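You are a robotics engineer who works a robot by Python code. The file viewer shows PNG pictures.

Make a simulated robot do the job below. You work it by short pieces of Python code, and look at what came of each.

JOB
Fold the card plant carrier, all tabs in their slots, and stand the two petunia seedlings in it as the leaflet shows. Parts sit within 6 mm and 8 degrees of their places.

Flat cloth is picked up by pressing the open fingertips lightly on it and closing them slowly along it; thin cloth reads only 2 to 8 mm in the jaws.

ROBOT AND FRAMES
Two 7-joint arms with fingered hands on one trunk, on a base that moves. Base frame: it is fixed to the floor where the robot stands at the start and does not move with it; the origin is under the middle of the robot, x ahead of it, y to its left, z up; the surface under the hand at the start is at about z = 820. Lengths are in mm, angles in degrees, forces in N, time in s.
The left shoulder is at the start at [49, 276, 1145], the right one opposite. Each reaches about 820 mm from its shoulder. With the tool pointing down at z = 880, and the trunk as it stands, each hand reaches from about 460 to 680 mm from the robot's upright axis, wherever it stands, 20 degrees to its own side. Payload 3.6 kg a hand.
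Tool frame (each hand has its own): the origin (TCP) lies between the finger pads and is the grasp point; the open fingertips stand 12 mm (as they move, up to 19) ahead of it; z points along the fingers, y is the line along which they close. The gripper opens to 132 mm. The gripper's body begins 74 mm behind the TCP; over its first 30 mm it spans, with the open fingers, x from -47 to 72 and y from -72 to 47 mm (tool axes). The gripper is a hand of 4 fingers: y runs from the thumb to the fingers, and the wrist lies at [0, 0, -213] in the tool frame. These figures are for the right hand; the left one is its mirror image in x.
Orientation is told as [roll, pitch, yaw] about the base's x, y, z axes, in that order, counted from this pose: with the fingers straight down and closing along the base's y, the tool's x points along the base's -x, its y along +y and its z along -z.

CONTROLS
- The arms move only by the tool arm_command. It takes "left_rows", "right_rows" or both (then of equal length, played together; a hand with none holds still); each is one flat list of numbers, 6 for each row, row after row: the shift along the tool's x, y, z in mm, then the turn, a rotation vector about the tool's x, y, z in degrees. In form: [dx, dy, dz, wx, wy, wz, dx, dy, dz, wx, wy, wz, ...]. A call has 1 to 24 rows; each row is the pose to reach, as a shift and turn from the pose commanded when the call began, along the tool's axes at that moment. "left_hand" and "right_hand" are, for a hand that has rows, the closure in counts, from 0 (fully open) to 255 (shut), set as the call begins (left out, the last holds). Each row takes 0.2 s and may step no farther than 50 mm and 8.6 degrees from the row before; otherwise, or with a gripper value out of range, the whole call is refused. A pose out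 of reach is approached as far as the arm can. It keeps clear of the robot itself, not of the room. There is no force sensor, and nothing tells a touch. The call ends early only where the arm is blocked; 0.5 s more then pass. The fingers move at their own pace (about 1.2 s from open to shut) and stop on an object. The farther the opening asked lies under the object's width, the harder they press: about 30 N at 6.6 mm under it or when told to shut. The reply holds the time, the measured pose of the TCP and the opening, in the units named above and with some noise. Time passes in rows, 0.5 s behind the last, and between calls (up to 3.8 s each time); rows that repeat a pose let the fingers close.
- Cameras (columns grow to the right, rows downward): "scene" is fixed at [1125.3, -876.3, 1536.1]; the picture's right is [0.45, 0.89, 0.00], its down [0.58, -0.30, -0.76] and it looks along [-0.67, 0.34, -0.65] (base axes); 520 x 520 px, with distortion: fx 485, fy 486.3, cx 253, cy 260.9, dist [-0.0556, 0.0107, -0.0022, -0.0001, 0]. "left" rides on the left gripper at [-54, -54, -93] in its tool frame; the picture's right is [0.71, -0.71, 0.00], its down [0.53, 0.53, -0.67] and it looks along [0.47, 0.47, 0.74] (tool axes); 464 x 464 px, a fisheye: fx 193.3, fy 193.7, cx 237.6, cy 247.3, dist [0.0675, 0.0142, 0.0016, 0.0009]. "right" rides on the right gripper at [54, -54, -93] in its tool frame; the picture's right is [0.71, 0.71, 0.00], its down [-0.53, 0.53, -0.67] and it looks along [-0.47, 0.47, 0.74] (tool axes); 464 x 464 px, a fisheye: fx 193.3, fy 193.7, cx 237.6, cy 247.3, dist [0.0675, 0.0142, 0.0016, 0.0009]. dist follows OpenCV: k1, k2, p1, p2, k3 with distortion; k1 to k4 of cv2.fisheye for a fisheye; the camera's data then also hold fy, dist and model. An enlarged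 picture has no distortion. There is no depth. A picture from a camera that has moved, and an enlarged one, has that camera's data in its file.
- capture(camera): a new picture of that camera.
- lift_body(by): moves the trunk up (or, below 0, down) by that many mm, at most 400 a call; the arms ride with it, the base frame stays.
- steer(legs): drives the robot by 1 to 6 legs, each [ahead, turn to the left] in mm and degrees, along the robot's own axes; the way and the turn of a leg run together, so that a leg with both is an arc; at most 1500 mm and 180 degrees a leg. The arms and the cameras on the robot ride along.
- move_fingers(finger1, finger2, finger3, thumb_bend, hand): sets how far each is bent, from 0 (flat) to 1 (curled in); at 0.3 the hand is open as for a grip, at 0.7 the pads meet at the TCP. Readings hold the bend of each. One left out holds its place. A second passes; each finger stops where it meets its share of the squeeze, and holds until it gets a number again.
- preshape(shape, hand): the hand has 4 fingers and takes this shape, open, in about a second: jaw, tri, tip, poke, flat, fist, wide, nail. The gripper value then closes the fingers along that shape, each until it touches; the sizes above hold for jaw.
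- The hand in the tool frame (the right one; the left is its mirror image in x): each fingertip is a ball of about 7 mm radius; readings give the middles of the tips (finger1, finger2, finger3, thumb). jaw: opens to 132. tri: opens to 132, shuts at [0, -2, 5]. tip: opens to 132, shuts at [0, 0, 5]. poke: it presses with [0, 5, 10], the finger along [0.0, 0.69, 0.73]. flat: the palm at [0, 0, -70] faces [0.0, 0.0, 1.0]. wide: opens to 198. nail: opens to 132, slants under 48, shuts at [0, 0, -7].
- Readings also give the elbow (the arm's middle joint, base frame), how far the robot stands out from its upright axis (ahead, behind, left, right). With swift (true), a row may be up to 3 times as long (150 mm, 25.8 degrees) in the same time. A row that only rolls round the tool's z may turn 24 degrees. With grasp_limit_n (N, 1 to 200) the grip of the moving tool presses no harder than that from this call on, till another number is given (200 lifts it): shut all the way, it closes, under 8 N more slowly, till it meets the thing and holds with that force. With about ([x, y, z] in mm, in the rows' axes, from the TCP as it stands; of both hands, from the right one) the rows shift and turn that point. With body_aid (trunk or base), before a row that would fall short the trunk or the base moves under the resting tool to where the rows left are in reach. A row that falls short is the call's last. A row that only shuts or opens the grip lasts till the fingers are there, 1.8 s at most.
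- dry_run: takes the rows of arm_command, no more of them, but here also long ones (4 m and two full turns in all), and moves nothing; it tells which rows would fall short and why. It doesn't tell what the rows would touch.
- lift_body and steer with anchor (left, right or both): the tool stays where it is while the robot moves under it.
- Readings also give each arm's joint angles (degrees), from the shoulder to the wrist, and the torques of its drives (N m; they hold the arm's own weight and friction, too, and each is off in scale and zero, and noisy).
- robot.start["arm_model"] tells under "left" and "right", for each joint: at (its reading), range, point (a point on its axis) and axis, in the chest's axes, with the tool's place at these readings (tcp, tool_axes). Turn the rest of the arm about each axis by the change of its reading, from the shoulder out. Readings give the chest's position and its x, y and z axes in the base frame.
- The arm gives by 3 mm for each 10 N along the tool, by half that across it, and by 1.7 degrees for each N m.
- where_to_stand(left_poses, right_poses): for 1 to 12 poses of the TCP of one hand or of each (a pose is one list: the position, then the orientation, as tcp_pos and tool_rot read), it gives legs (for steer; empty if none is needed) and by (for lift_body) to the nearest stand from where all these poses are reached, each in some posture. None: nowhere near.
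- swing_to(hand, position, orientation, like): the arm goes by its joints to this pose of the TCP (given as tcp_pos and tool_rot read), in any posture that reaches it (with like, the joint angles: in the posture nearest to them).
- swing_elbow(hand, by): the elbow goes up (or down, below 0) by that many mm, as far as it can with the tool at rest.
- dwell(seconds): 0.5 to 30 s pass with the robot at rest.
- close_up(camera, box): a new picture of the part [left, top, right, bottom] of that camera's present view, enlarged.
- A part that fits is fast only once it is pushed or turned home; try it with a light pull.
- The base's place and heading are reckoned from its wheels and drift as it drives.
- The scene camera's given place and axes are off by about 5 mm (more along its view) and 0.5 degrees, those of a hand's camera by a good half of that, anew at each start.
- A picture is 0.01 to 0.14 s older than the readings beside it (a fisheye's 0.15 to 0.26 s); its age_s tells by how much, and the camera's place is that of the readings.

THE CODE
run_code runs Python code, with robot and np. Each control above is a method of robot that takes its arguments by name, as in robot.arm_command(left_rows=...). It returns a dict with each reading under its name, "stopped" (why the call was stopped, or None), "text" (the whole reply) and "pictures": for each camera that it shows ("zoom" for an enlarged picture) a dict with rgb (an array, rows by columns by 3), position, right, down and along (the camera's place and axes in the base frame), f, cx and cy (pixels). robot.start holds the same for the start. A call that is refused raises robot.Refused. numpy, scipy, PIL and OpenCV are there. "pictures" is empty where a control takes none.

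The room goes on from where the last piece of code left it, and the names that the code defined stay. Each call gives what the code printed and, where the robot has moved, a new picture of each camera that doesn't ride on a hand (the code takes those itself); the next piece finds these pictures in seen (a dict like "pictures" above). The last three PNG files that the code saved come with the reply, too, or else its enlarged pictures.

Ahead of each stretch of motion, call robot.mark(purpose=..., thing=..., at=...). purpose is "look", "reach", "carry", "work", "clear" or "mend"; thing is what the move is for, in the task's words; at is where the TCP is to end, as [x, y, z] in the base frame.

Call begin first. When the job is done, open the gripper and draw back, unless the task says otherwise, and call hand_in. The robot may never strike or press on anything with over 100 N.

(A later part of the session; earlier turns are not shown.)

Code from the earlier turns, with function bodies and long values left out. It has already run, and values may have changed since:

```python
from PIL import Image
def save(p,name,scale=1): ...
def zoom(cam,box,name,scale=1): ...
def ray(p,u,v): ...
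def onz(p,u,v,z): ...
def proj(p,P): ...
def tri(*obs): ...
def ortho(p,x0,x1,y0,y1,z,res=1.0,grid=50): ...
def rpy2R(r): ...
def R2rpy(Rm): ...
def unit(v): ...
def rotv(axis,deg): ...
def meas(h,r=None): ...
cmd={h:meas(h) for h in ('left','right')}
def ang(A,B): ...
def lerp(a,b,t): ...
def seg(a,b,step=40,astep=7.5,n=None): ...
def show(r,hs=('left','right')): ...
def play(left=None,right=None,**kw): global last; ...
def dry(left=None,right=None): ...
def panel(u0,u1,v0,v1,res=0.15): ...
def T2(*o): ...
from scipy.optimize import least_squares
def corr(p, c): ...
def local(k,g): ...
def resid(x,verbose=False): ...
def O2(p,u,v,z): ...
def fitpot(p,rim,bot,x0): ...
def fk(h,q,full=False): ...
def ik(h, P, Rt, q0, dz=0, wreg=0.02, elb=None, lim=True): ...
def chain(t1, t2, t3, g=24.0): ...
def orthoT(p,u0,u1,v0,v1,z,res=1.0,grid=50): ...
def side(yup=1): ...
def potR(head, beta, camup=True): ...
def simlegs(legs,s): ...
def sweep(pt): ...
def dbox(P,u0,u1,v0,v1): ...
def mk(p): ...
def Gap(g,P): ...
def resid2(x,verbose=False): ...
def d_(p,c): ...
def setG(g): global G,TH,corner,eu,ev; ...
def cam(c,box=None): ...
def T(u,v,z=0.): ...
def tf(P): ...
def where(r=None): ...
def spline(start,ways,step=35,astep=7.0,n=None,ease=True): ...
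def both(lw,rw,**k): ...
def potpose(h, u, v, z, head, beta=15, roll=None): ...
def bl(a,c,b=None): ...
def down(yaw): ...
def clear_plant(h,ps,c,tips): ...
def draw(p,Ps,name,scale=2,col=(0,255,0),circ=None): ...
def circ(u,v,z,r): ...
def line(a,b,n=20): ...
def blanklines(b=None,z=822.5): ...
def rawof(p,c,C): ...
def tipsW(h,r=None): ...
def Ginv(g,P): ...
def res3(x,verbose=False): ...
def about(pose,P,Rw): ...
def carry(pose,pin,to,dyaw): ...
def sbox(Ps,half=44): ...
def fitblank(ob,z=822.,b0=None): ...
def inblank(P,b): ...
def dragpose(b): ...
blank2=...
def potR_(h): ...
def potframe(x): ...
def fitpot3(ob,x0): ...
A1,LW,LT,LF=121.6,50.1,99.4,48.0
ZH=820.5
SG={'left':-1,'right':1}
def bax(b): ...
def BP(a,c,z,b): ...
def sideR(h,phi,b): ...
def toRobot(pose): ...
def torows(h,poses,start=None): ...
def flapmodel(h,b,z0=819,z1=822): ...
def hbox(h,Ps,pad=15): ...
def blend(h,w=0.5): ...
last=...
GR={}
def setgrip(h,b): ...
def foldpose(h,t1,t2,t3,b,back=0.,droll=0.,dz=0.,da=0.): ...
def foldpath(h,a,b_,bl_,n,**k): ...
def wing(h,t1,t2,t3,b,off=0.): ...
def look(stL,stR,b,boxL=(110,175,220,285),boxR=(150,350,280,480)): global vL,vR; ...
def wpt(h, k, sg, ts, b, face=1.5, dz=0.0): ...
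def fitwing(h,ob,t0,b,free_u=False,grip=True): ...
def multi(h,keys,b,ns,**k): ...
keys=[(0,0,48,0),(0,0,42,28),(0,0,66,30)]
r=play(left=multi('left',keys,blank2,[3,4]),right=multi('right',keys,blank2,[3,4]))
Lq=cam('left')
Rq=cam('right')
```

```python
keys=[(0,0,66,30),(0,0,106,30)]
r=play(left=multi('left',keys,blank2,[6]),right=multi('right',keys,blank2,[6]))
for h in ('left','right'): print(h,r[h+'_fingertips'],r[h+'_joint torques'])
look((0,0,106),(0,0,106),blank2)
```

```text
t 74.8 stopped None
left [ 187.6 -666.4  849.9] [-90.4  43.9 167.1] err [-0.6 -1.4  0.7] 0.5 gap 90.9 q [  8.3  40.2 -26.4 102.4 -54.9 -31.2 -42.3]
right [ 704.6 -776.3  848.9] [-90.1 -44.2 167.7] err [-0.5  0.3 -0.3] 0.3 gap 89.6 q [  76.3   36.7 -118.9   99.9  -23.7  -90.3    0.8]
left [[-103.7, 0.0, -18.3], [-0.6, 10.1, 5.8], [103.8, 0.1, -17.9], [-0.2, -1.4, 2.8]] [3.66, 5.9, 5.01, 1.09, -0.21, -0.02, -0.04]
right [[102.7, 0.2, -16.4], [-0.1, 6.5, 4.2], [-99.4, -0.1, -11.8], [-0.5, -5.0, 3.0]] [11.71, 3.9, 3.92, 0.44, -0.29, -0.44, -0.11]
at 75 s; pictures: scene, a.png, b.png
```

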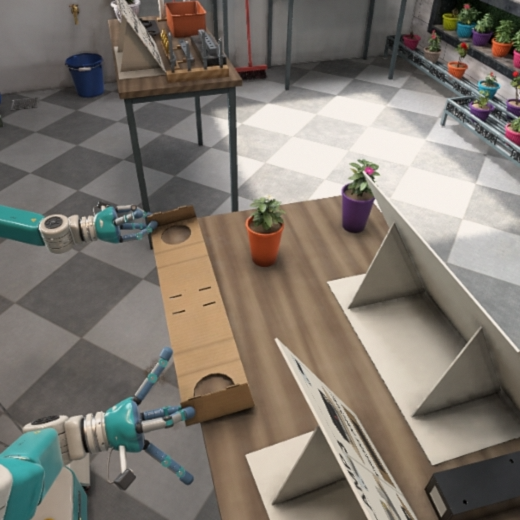

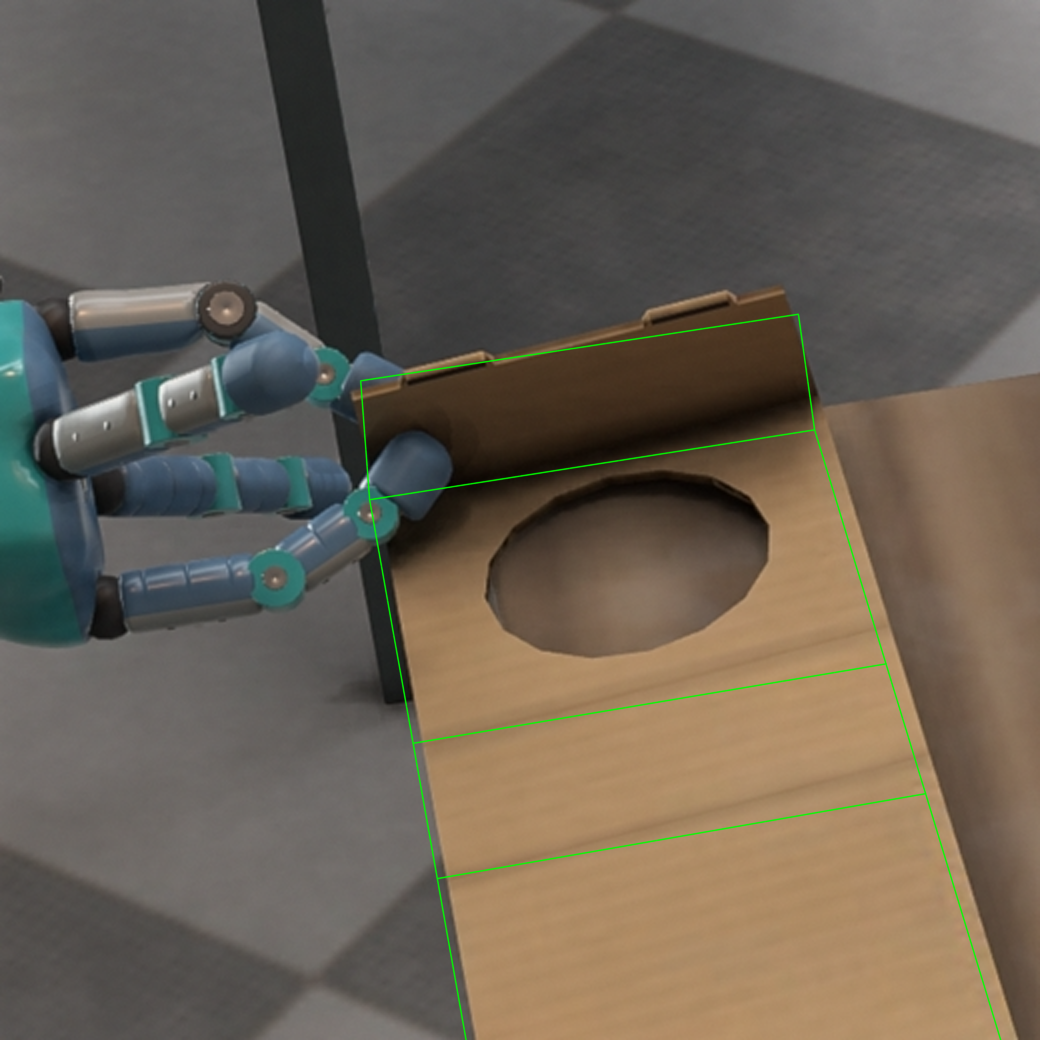

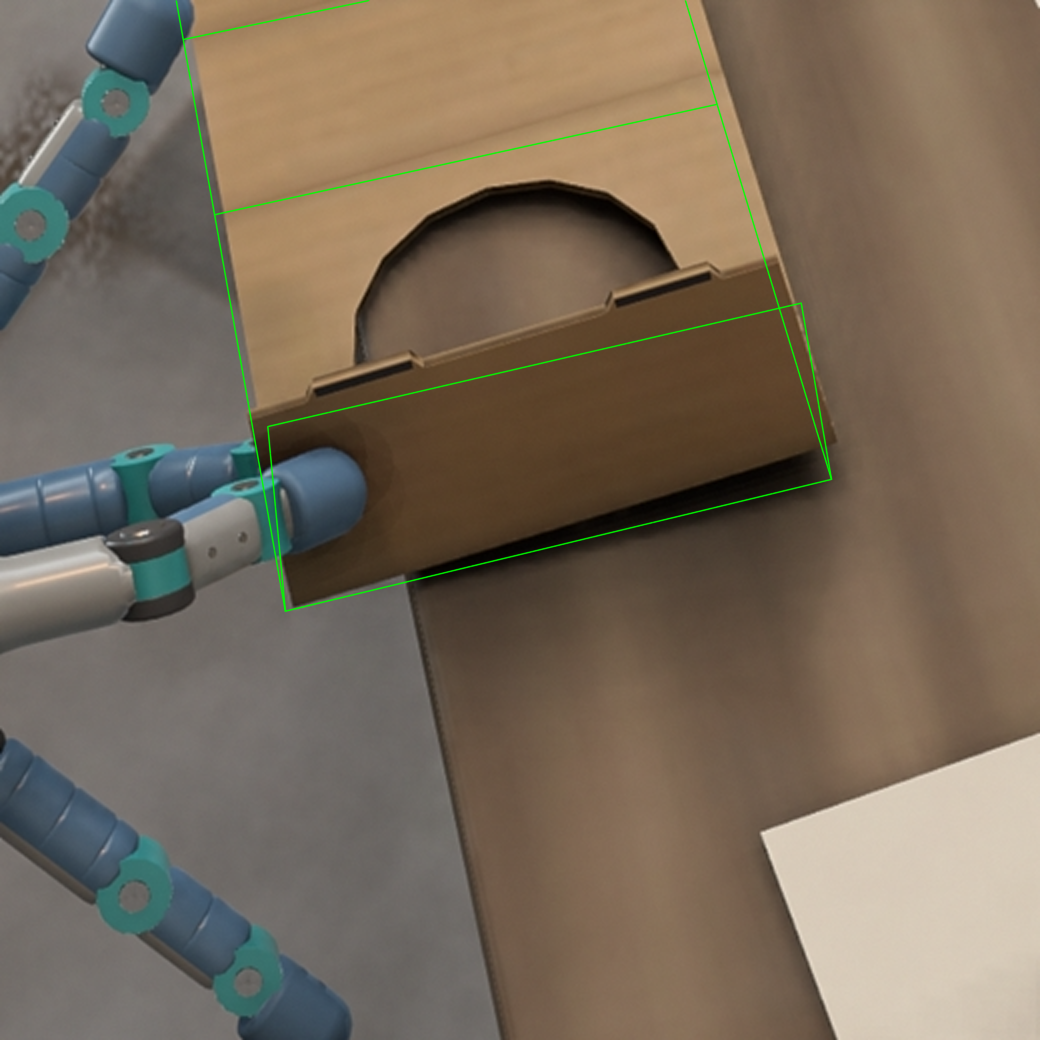

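```python
def wpt2(h,k,sg,ts,pb,face=1.5):
    # pb: u, v, yaw, tilt about the long axis (north side up +), dz of the centre line
    b=pb[:3]; P=wpt(h,k,sg,ts,b,face); e1,e2=bax(b); C=BP(0,0,ZH,b)
    return C+rotv(e1,pb[3])@(P-C)+[0,0,pb[4]]
def fitall(ob,x0,grip=('left','right'),prior=(50,5,1,10,10),extra=None):
    x0=np.array(x0,float)
    def f(x):
        ts={'left':x[:3],'right':x[3:6]}; r=[]
        for p,h,k,sg,fc,u,v in ob:
            P=wpt2(h,k,sg,ts[h],x[6:],fc); r.append((proj(p,P)[0]-[(u-.5)/2,(v-.5)/2])*np.linalg.norm(p['position']-P)/p['f'])
        for h in grip:
            t=tipsW(h); e1,e2=bax(x[6:9]); C=BP(0,0,ZH,x[6:9]); q=inblank(C+rotv(e1,-x[9])@((t[1]+t[3])/2-[0,0,x[10]]-C),x[6:9]); g=chain(*ts[h],GR[h]['g'])[2]
            r.append([(abs(q[0])-g[0])/2,(q[2]-ZH-g[1])/2,(q[1]-GR[h]['c'])/3])
        r.append((x[6:]-x0[6:])/prior); r.append((x[:6]-x0[:6])/60)
        if extra: r.append(extra(x))
        return np.concatenate(r)
    s=least_squares(f,x0); x=s.x
    print('left',x[:3],round(x[:3].sum(),1),'right',x[3:6],round(x[3:6].sum(),1),'base u,v,yaw,tilt,dz',x[6:]); print('res',s.fun[:-11]); return x
xs=fitall([(vL,'left',1,-1,1.5,447,876),(vL,'left',1,1,1.5,924,756),(vL,'left',2,-1,1.5,422,741),(vL,'left',2,1,1.5,886,626),(vL,'left',3,1,1.5,818,395),(vL,'left',4,-1,1.5,352,403),(vL,'left',4,1,1.5,784,295),
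 (vR,'right',2,-1,1.5,224,210),(vR,'right',2,1,1.5,724,70),(vR,'right',3,-1,-1.5,293,608),(vR,'right',3,1,-1.5,836,440),(vR,'right',4,-1,-1.5,251,418),(vR,'right',4,1,-1.5,778,263)],[0,0,106,0,0,106,*blank2,0,0])
```

```text
left [  0.1   0.3 109.5] 110.0 right [ -0.1   2.7 105.6] 108.2 base u,v,yaw,tilt,dz [280.9  33.9   0.1   6.1   3.3]
res [-0.3  0.4  0.7 -0.4 -0.2  0.4  0.2 -0.3 -0.6 -0.2  0.1 -0.4  0.1  0.4 -0.1  0.4 -0.7 -0.2  0.2 -0.3  0.2  0.7 -0.2  0.2  0.6 -0.1 -0.3  0.5 -0.3  1.  -0.8
 -0. ]
at 75 s; pictures: none, as the robot has not moved
```

```python
robot.mark(purpose='work',thing='hole panels of the card blank',at=[float(x) for x in foldpose('right',0,100,100,blank2,droll=30)[0]])
pth={h:[foldpose(h,0,0,106,blank2,droll=30,dz=2.2)]+foldpath(h,(0,0,106,30),(0,50,104,30),blank2,9,dz=1.5) for h in ('left','right')}
r=play(**pth)
for h in ('left','right'): print(h,r[h+'_fingertips'],r[h+'_joint torques'])
look((0,50,104),(0,50,104),blank2,boxL=(110,165,230,285),boxR=(140,295,280,435))
```

```text
t 77.5 stopped None
left [ 239.  -677.5  913.7] [-90.   -3.7 167.9] err [-2.6 -0.9  1.3] 0.3 gap 91.1 q [ 23.2  50.2 -44.7 113.  -41.3 -53.5 -92.3]
right [ 652.5 -766.1  913.6] [-90.    4.3 167.6] err [ 0.7 -1.   1.3] 0.3 gap 90.0 q [  93.1   27.7 -126.6  105.3   -5.7  -96.1  -41.6]
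left [[-103.7, 0.0, -18.3], [-0.3, 6.2, 4.6], [103.8, 0.1, -17.9], [-0.5, -7.6, 2.7]] [6.4, 6.24, 5.16, 1.92, -0.18, 0.35, 0.08]
right [[102.7, 0.2, -16.4], [-0.1, 6.5, 4.2], [-99.4, -0.1, -11.8], [-0.5, -4.8, 2.4]] [12.38, 3.54, 3.48, -0.13, -0.36, -0.22, -0.07]
at 78 s; pictures: scene, a.png, b.png
```

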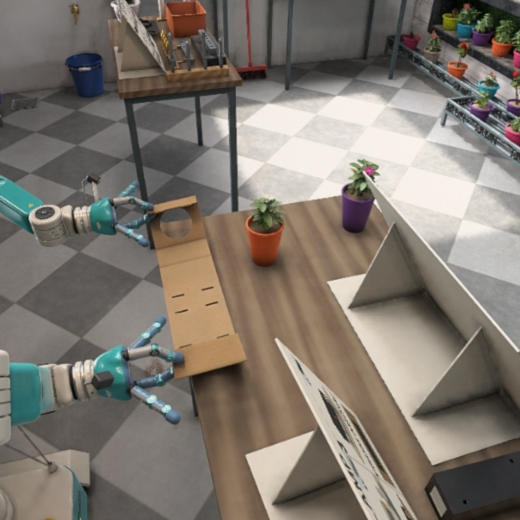

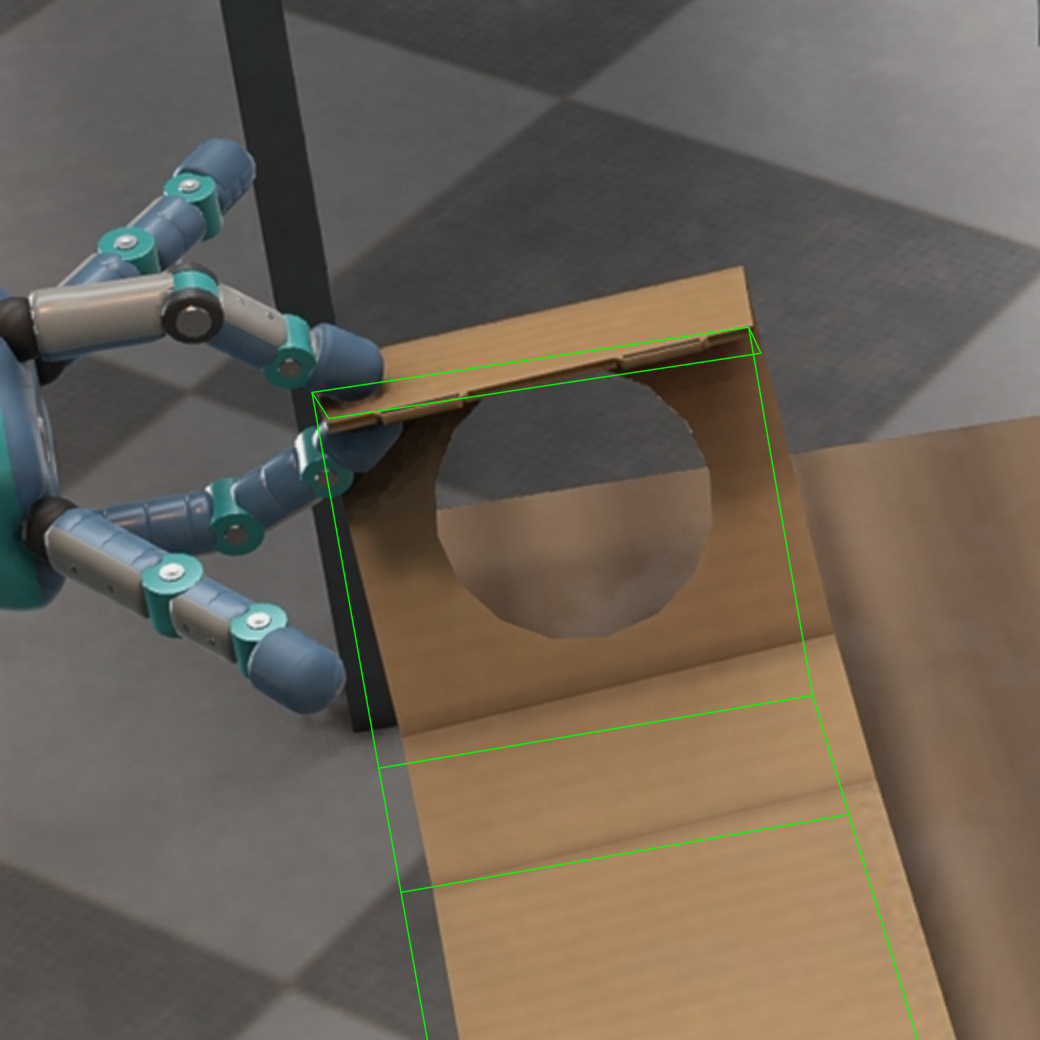

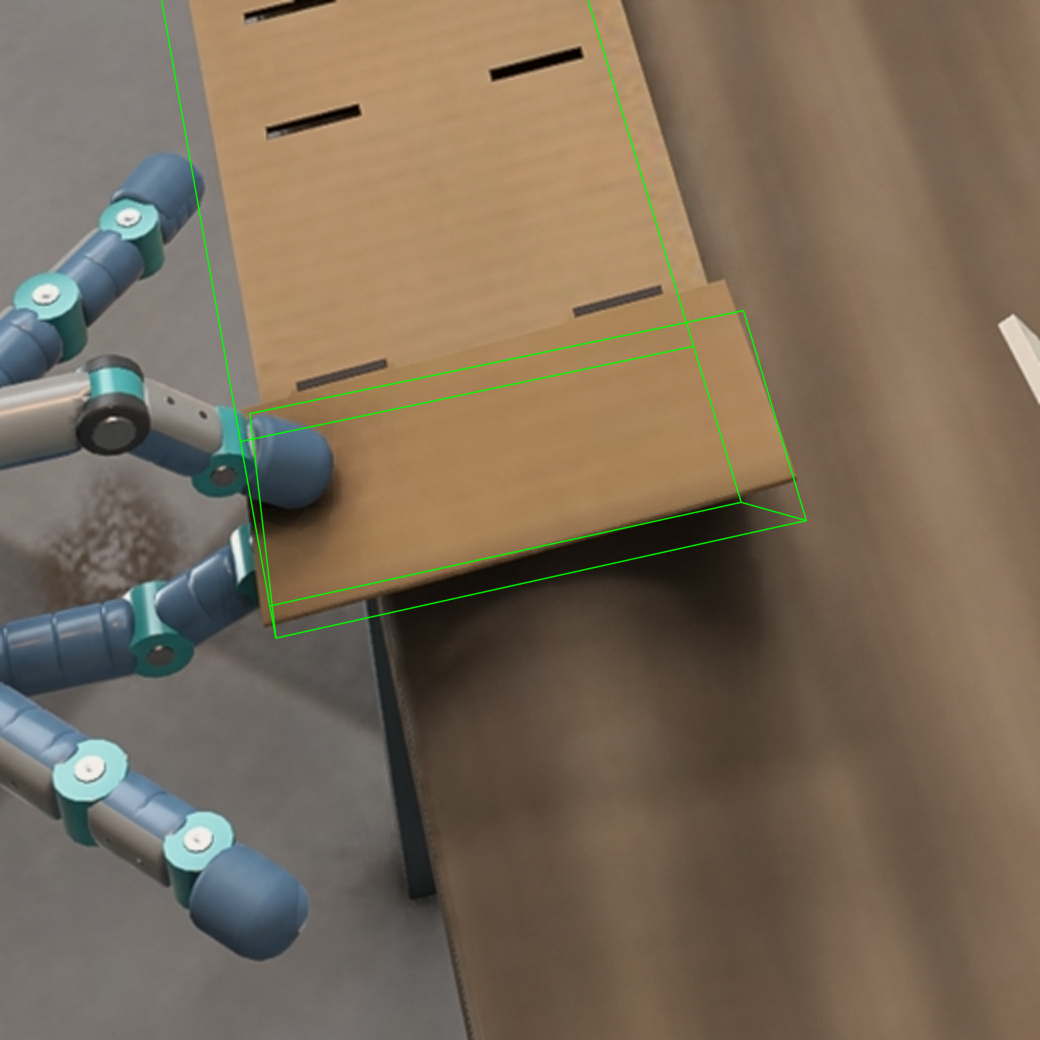

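```python
xs=fitall([(vL,'left',1,-1,1.5,433,884),(vL,'left',1,1,1.5,876,779),(vL,'left',2,-1,1.5,403,737),(vL,'left',2,1,1.5,835,633),(vL,'left',3,1,-1.5,743,266),(vL,'left',4,-1,-1.5,325,423),(vL,'left',4,1,-1.5,753,325),
 (vR,'right',3,-1,-1.5,263,625),(vR,'right',3,1,-1.5,794,479),(vR,'right',4,-1,-1.5,243,409),(vR,'right',4,1,-1.5,724,281)],[0,50,104,0,50,104,*xs[6:]])
def slotpts(pb):
    e1,e2=bax(pb[:3]); C=BP(0,0,ZH,pb[:3]); f=lambda a,c: C+rotv(e1,pb[3])@(BP(a,c,ZH+1.5,pb[:3])-C)+[0,0,pb[4]]
    return [np.array([f(s*22.3+da,c*cc) for da,cc in ((-2.2,18.5),(2.2,18.5),(2.2,43.7),(-2.2,43.7),(-2.2,18.5))]) for s in (1,-1) for c in (1,-1)]
def model(x):
    out=slotpts(x[6:])
    for h,ts in (('left',x[:3]),('right',x[3:6])):
        P={(k,sg):wpt2(h,k,sg,ts,x[6:],0) for k in (1,2,3,4) for sg in (1,-1)}
        for k in (1,2,3,4): out.append(line(P[k,-1],P[k,1],8))
        for sg in (1,-1): out.append(np.vstack([line(P[k,sg],P[k+1,sg],8) for k in (1,2,3)]))
    for sg in (1,-1): out.append(line(wpt2('left',1,sg,x[:3],x[6:],0),wpt2('right',1,sg,x[3:6],x[6:],0),30))
    return out
draw(vR,model(xs),'b.png')
Lq=cam('left'); Rq=cam('right')
Image.fromarray(np.hstack([draw(Lq,model(xs),None),draw(Rq,model(xs),None)])).save('c.png')
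```

```text
left [ 11.9  35.6 117.1] 164.7 right [ 14.1  33.9 120.6] 168.6 base u,v,yaw,tilt,dz [282.9  39.2  -0.3   5.4   4.8]
res [-0.2  0.4 -0.2 -0.3 -0.3 -0.2 -0.2  0.2 -0.1 -0.2  0.3 -0.4  0.3 -0.3  0.1 -0.   0.9 -0.2 -1.6  0.5  0.6 -0.1  1.1  1.5 -0.8  0.5  0.2  0. ]
at 78 s; pictures: b.png, c.png
```

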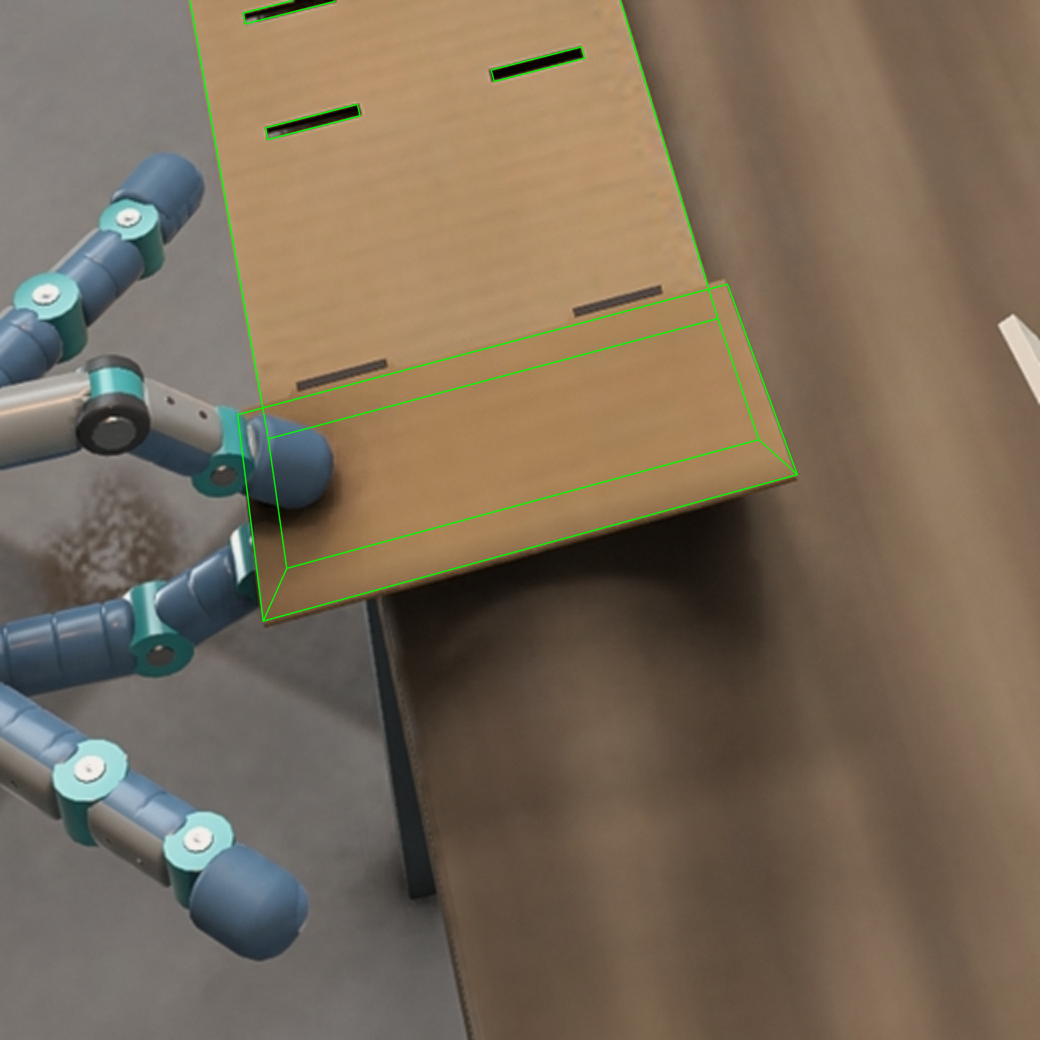

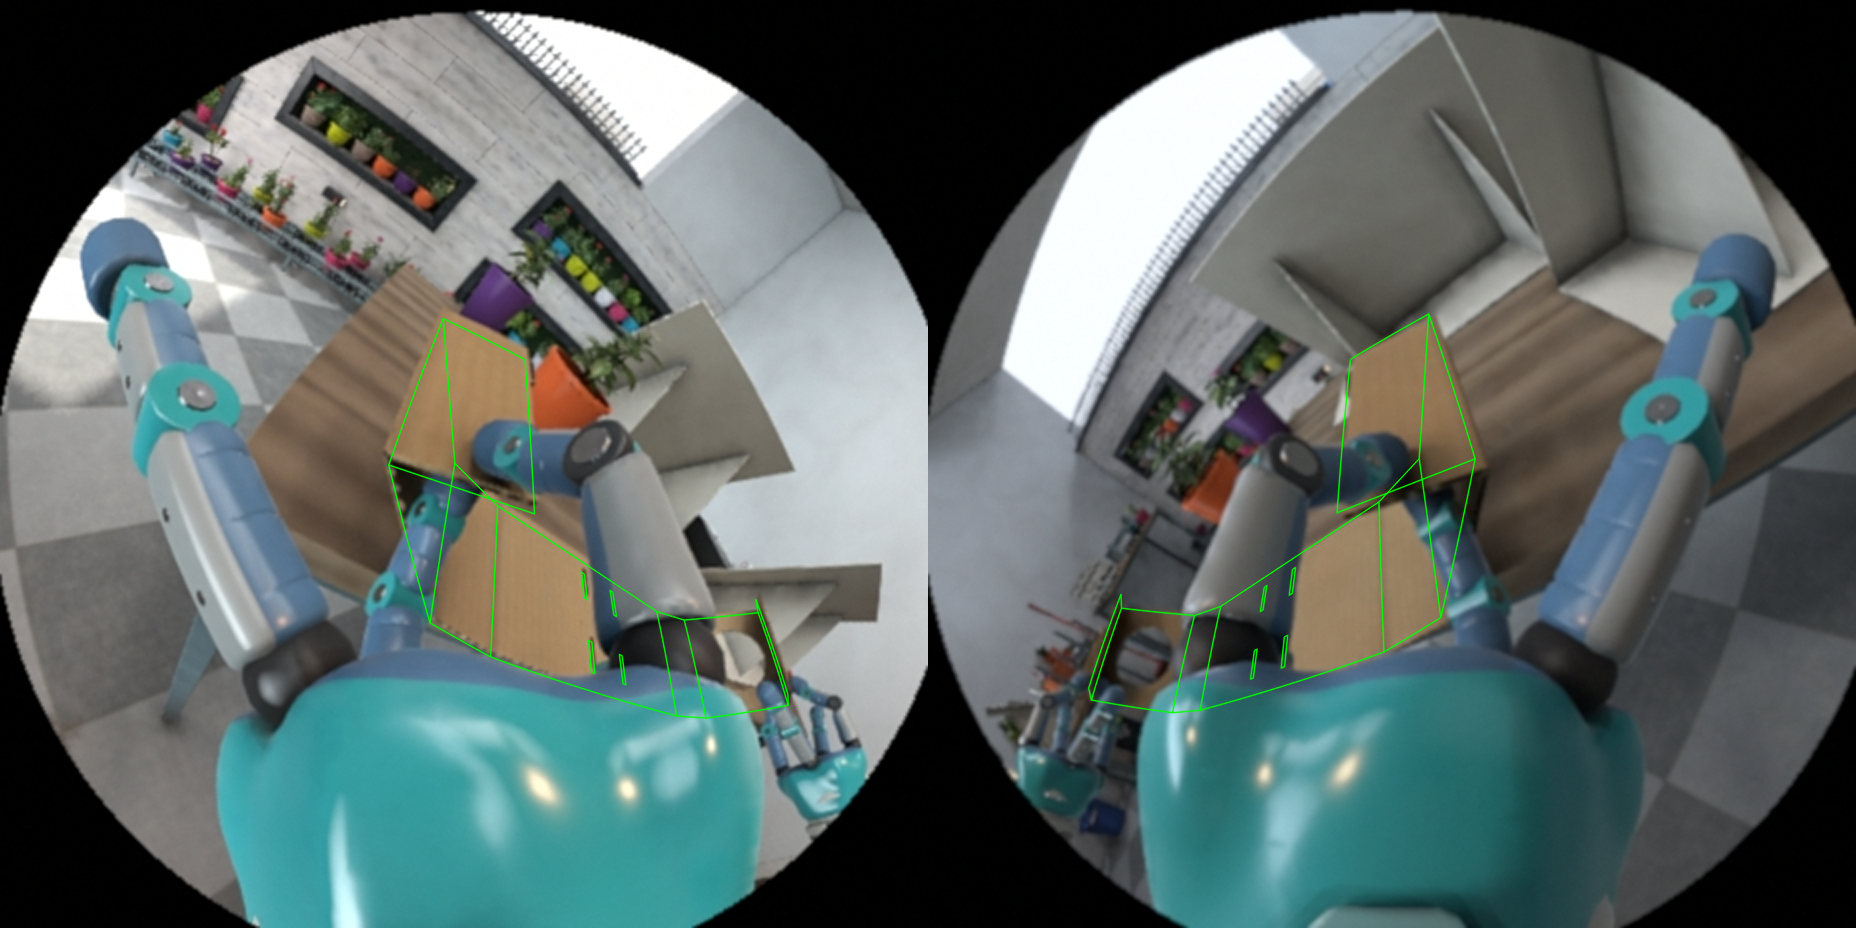

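```python
def fp(h,s,b):
    # s: t1,t2,t3,droll,pitch,dz,da,back
    s=list(s)+[0]*(8-len(s)); k=GR[h]; q=chain(*s[:3],k['g'])[2]; e1,e2=bax(b)
    Rm=rotv(e1,-s[4])@sideR(h,s[0]+s[1]+s[2]+s[3],b)
    return BP(SG[h]*(q[0]+s[6]),k['c']-s[7],ZH+q[1]+s[5],b)-Rm@k['off'],Rm
def fps(h,keys,ns,b):
    K=[np.r_[k,np.zeros(8-len(k))] for k in keys]
    return [fp(h,a+(c-a)*i/n,b) for a,c,n in zip(K,K[1:],ns) for i in range(1,n+1)]
keys=[(0,50,104,30,0,1.5),(0,68,104,14,5.5,1.0),(0,101,104,12,6,0)]
pth={h:fps(h,keys,[4,6],blank2) for h in ('left','right')}
r=play(**pth)
for h in ('left','right'): print(h,r[h+'_fingertips'],r[h+'_joint torques'])
vL=cam('scene',(115,180,245,310)); vR=cam('scene',(130,255,270,395))
xm=np.array([0,101,104,0,101,104,*blank2,0,0])
draw(vL,model(xm),'a.png'); draw(vR,model(xm),'b.png')
Lq=cam('left'); Rq=cam('right')
Image.fromarray(np.hstack([draw(Lq,model(xm),None),draw(Rq,model(xm),None)])).save('c.png')
```

```text
t 80.1 stopped None
left [ 322.2 -694.1  908.5] [-82.4 -36.9 163.1] err [-1.7  0.1  0.3] 0.2 gap 91.0 q [  38.4   44.4  -60.3  113.2  -31.3  -69.6 -128.3]
right [ 570.2 -747.2  908.5] [-82.5  36.7 172. ] err [ 0.4 -0.1  0.8] 0.3 gap 90.0 q [ 101.4   12.7 -127.4   97.2   13.1  -90.   -70.8]
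left [[-103.7, 0.0, -18.3], [0.3, 6.6, 4.3], [103.8, 0.1, -17.9], [0.7, -4.5, 3.1]] [8.16, 4.99, 5.62, 1.1, -0.22, -0.05, 0.02]
right [[102.7, 0.2, -16.4], [-0.1, 6.5, 4.2], [-99.4, -0.1, -11.8], [-0.5, -4.8, 2.4]] [11.87, 5.03, 3.33, -0.96, -0.27, -0.26, 0.03]
at 80 s; pictures: scene, a.png, b.png, c.png
```

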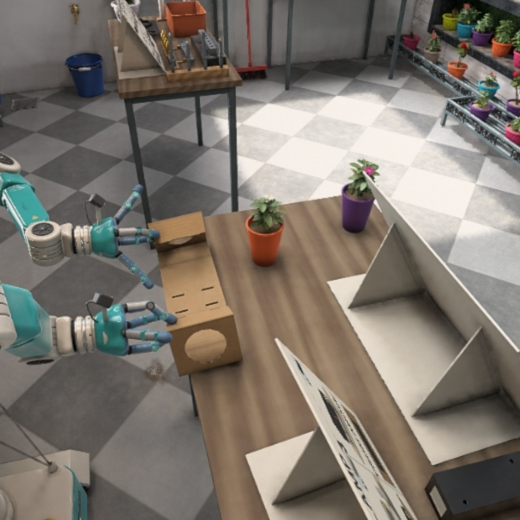

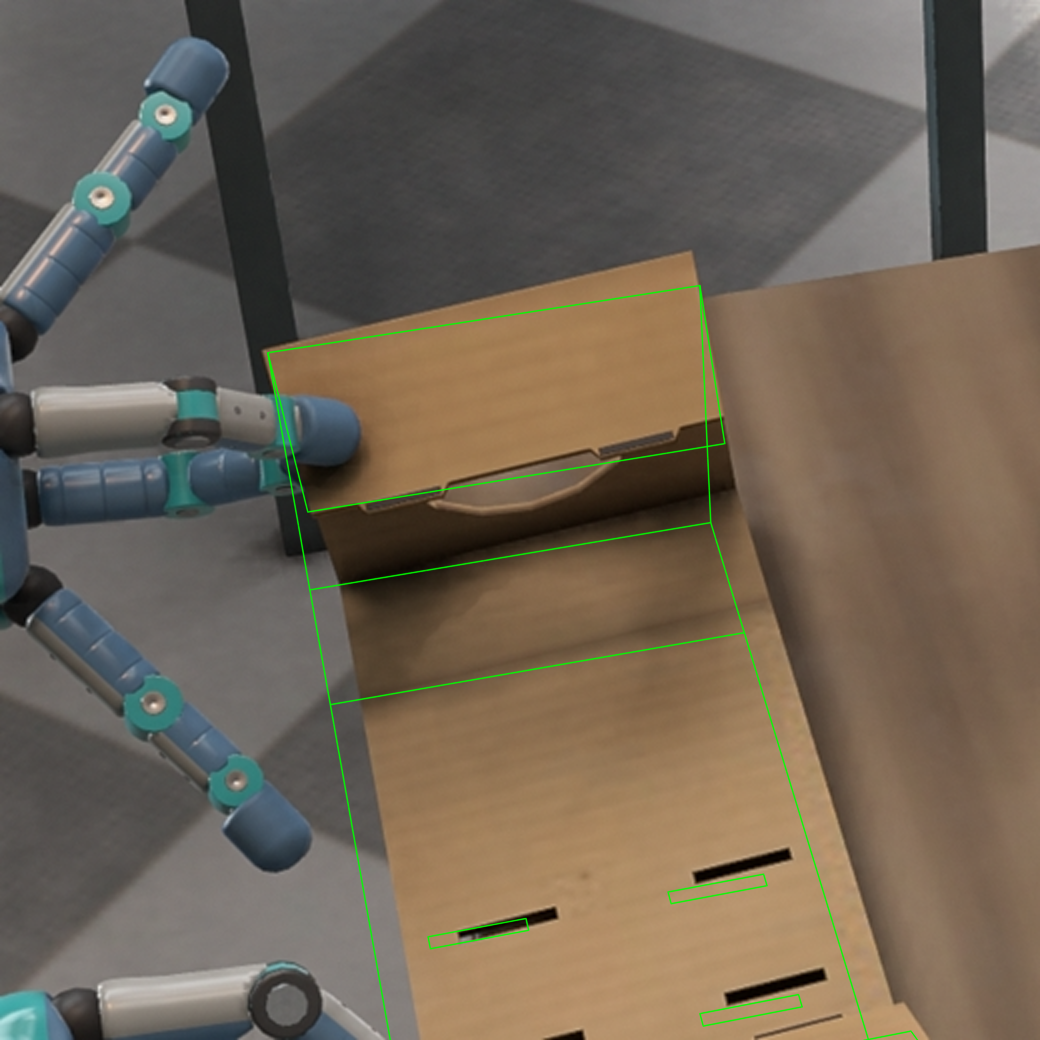

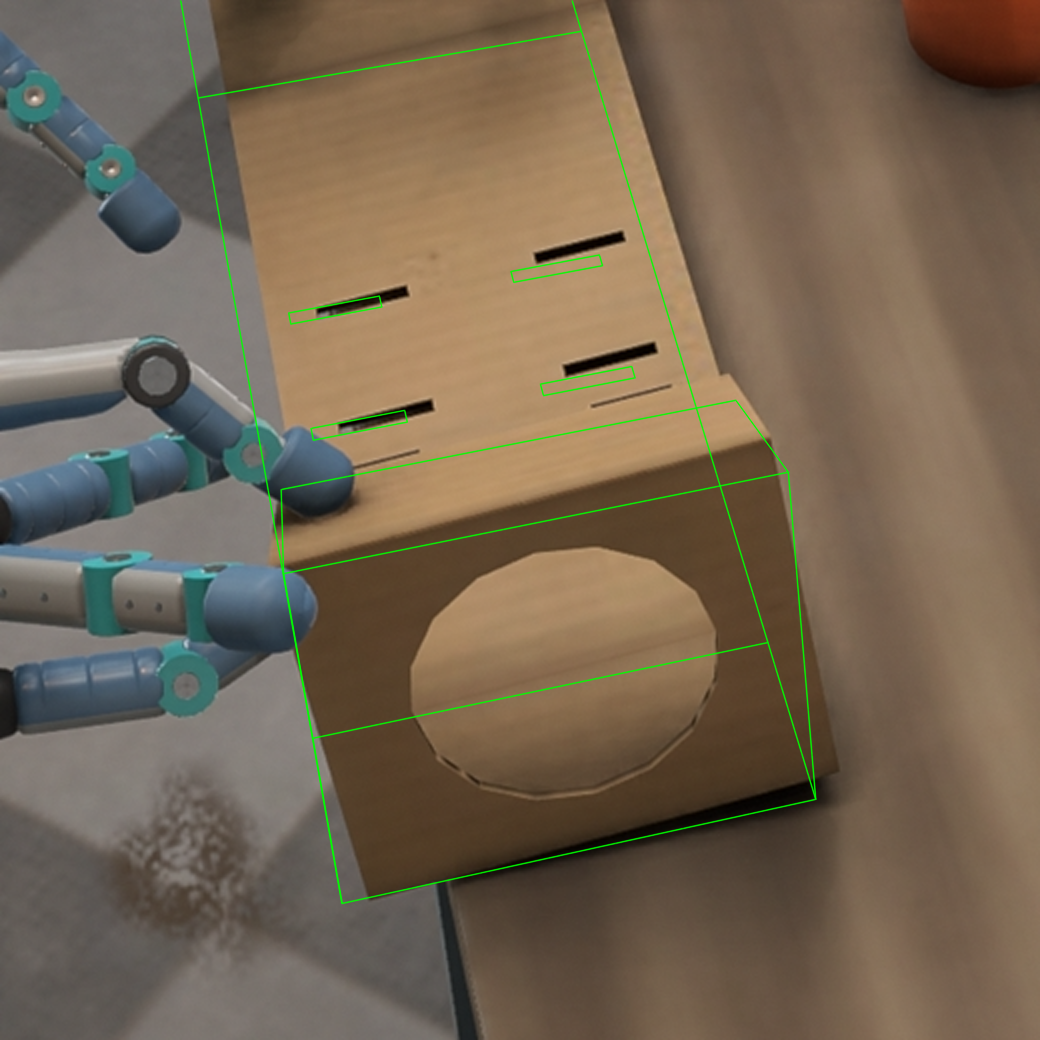

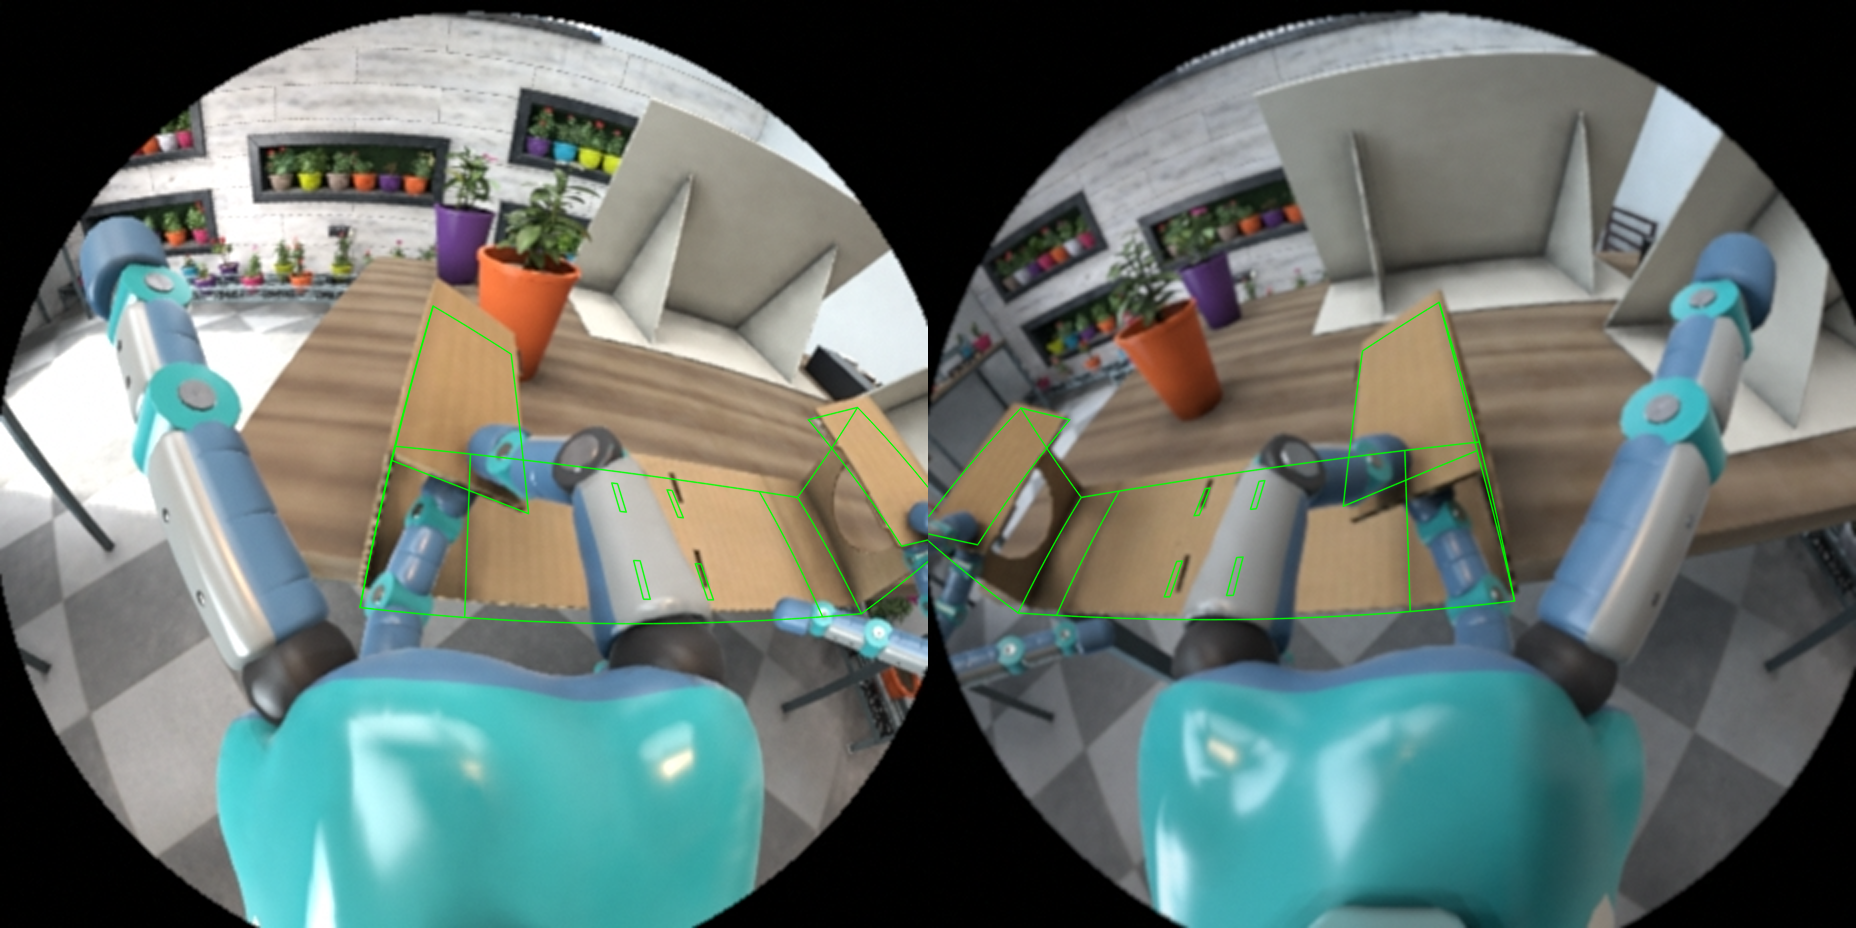

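```python
def slot(s,c,end,pb):
    e1,e2=bax(pb[:3]); C=BP(0,0,ZH,pb[:3]); return C+rotv(e1,pb[3])@(BP(s*22.3,c*(43.7 if end else 18.5),ZH+1.5,pb[:3])-C)+[0,0,pb[4]]
def slotres(p,ob):
    def f(x): return np.concatenate([(proj(p,slot(s,c,e,x[6:]))[0]-[(u-.5)/2,(v-.5)/2])*np.linalg.norm(p['position']-slot(s,c,e,x[6:]))/p['f'] for s,c,e,u,v in ob])
    return f
xs=fitall([(vL,'left',1,-1,1.5,361,700),(vL,'left',1,1,1.5,768,598),(vL,'left',2,-1,1.5,341,585),(vL,'left',2,1,1.5,735,486),(vL,'left',3,-1,-1.5,262,350),(vL,'left',3,1,-1.5,692,252),(vL,'left',4,-1,-1.5,307,511),(vL,'left',4,1,-1.5,721,417),
 (vR,'right',2,-1,-1.5,370,900),(vR,'right',2,1,-1.5,839,770),(vR,'right',3,-1,-1.5,269,567),(vR,'right',3,1,-1.5,772,440),(vR,'right',4,1,-1.5,729,374)],[0,100,104,0,100,104,*xs[6:]],
 extra=slotres(vR,[(-1,-1,1,316,313),(-1,1,1,624,236),(1,-1,1,339,429),(1,1,1,656,347)]))
```

```text
left [  2.2  99.4 104.5] 206.1 right [  3.2  98.  107.3] 208.5 base u,v,yaw,tilt,dz [282.1  39.3  -0.3   5.5   3.8]
res [-0.4 -0.3  0.2  0.3 -0.7 -0.4  0.   0.7  0.1  0.1 -0.4 -0.2  0.7  0.4  0.5 -0.8 -0.3 -0.1  0.1  0.  -0.3  0.6 -0.2 -0.5  0.2 -0.2  0.4  0.3 -0.4 -0.2  0.5
  0.1 -0.   0.  -0.   0.  -0.1  0.  -0.   0. ]
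at 80 s; pictures: none, as the robot has not moved
```

```python
keys=[(0,101,104,12,6,0),(0,92,104,6,7,5),(0,89,104,4,7,5),(0,88,104,4,7,1.0)]
pth={h:fps(h,keys,[3,1,2],blank2) for h in ('left','right')}
r=play(**pth)
for h in ('left','right'): print(h,r[h+'_fingertips'],r[h+'_joint torques'])
vL=cam('scene',(115,175,245,305)); vR=cam('scene',(130,255,270,395))
xm=np.array([0,88,104,0,88,104,*blank2,0,0])
draw(vL,model(xm),'a.png'); draw(vR,model(xm),'b.png');
```

```text
t 81.8 stopped None
left [ 300.3 -690.4  917.8] [-83.  -16.  165.7] err [-3.  -0.7  0.3] 0.3 gap 91.0 q [  32.9   45.5  -52.2  115.6  -29.2  -65.2 -113.1]
right [ 590.4 -750.9  918.7] [-82.8  15.9 169.7] err [0.1 0.6 1.7] 0.1 gap 89.9 q [  97.9   20.5 -122.2  101.8    7.3  -90.3  -56.1]
left [[-103.7, 0.0, -18.3], [0.3, 6.6, 4.3], [103.8, 0.1, -17.9], [0.7, -4.5, 3.1]] [7.01, 4.47, 5.11, 1.04, -0.23, 0.07, -0.03]
right [[102.7, 0.2, -16.4], [-0.1, 6.5, 4.2], [-99.5, -0.1, -13.1], [0.6, -3.8, 1.5]] [11.32, 4.17, 3.36, -0.55, -0.24, -0.37, 0.05]
at 82 s; pictures: scene, a.png, b.png
```

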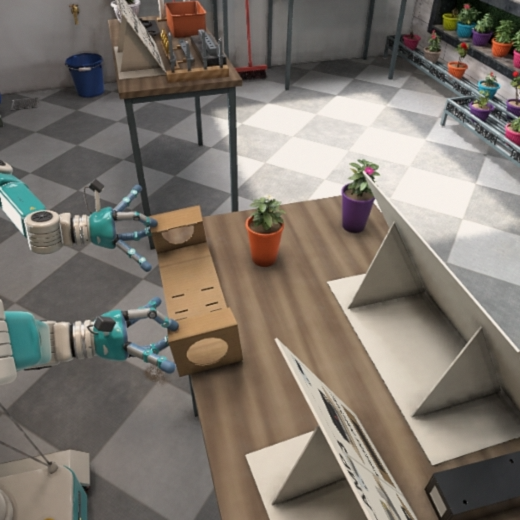

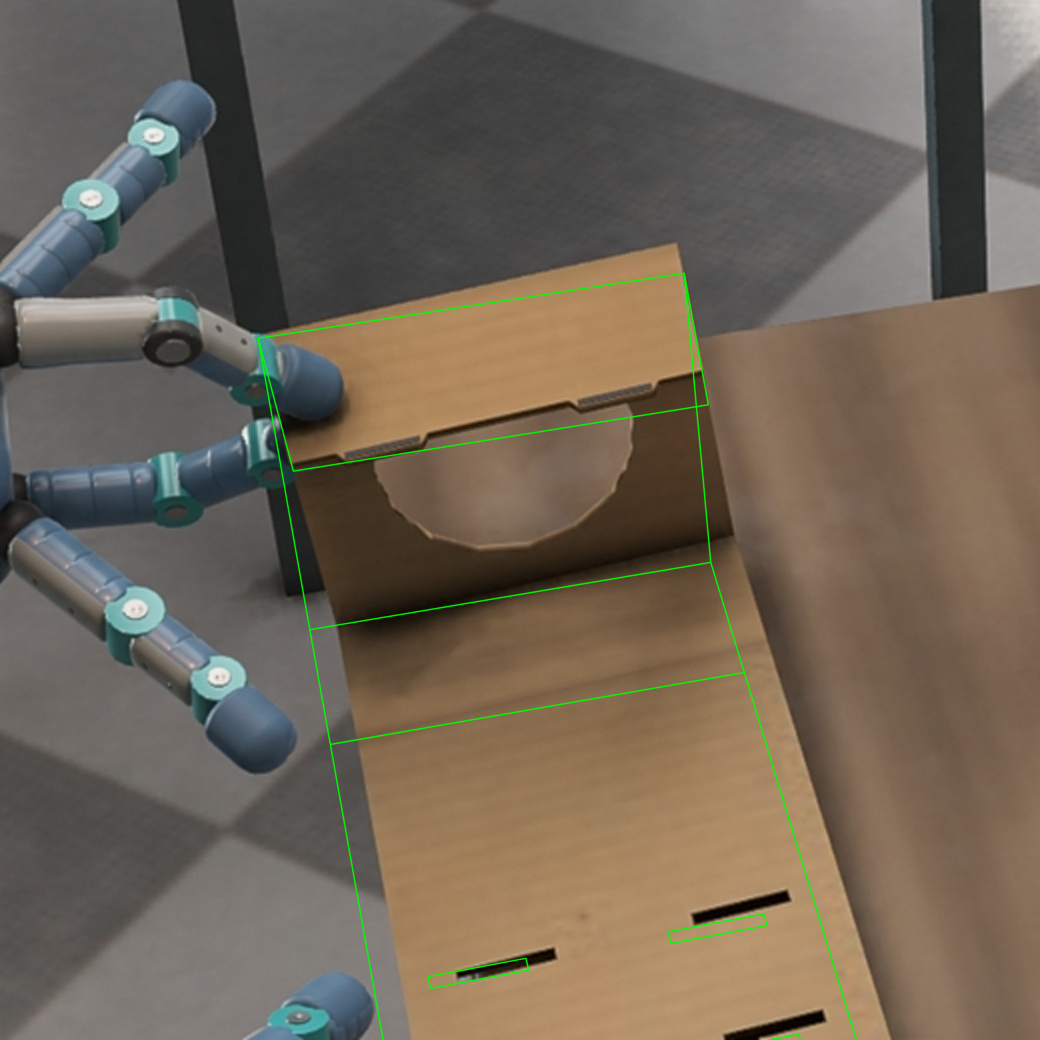

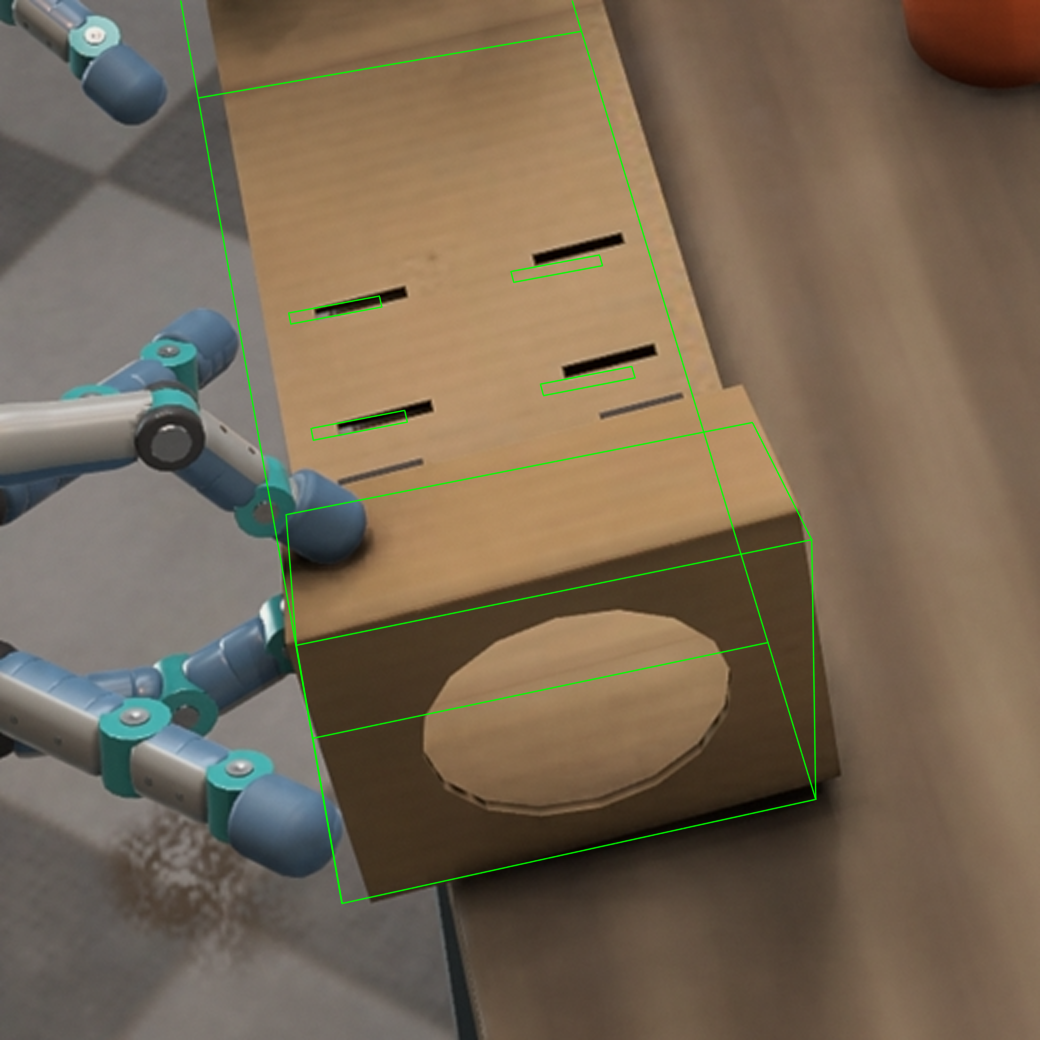

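```python
blank3=np.array([282.1,40.5,-0.2])
pth={h:seg(cmd[h],fp(h,(0,86,102,3,7,2.0),blank3),n=3) for h in ('left','right')}
r=play(**pth)
vR=cam('scene',(130,255,270,395))
xm=np.array([0,86,102,0,86,102,*blank3,0,0])
draw(vR,model(xm),'b.png');
```

```text
t 82.9 stopped None
left [ 300.  -680.4  920.9] [-82.8 -10.7 165.9] err [-1.9 -0.4  0.6] 0.3 gap 91.0 q [  32.8   45.2  -50.   114.4  -27.5  -63.1 -109.5]
right [ 594.1 -744.8  920.4] [-82.8  10.8 168.6] err [-0.9 -0.4  0.5] 0.3 gap 89.9 q [  96.8   21.8 -120.5  100.8    6.5  -89.3  -53.1]
at 83 s; pictures: scene, b.png
```

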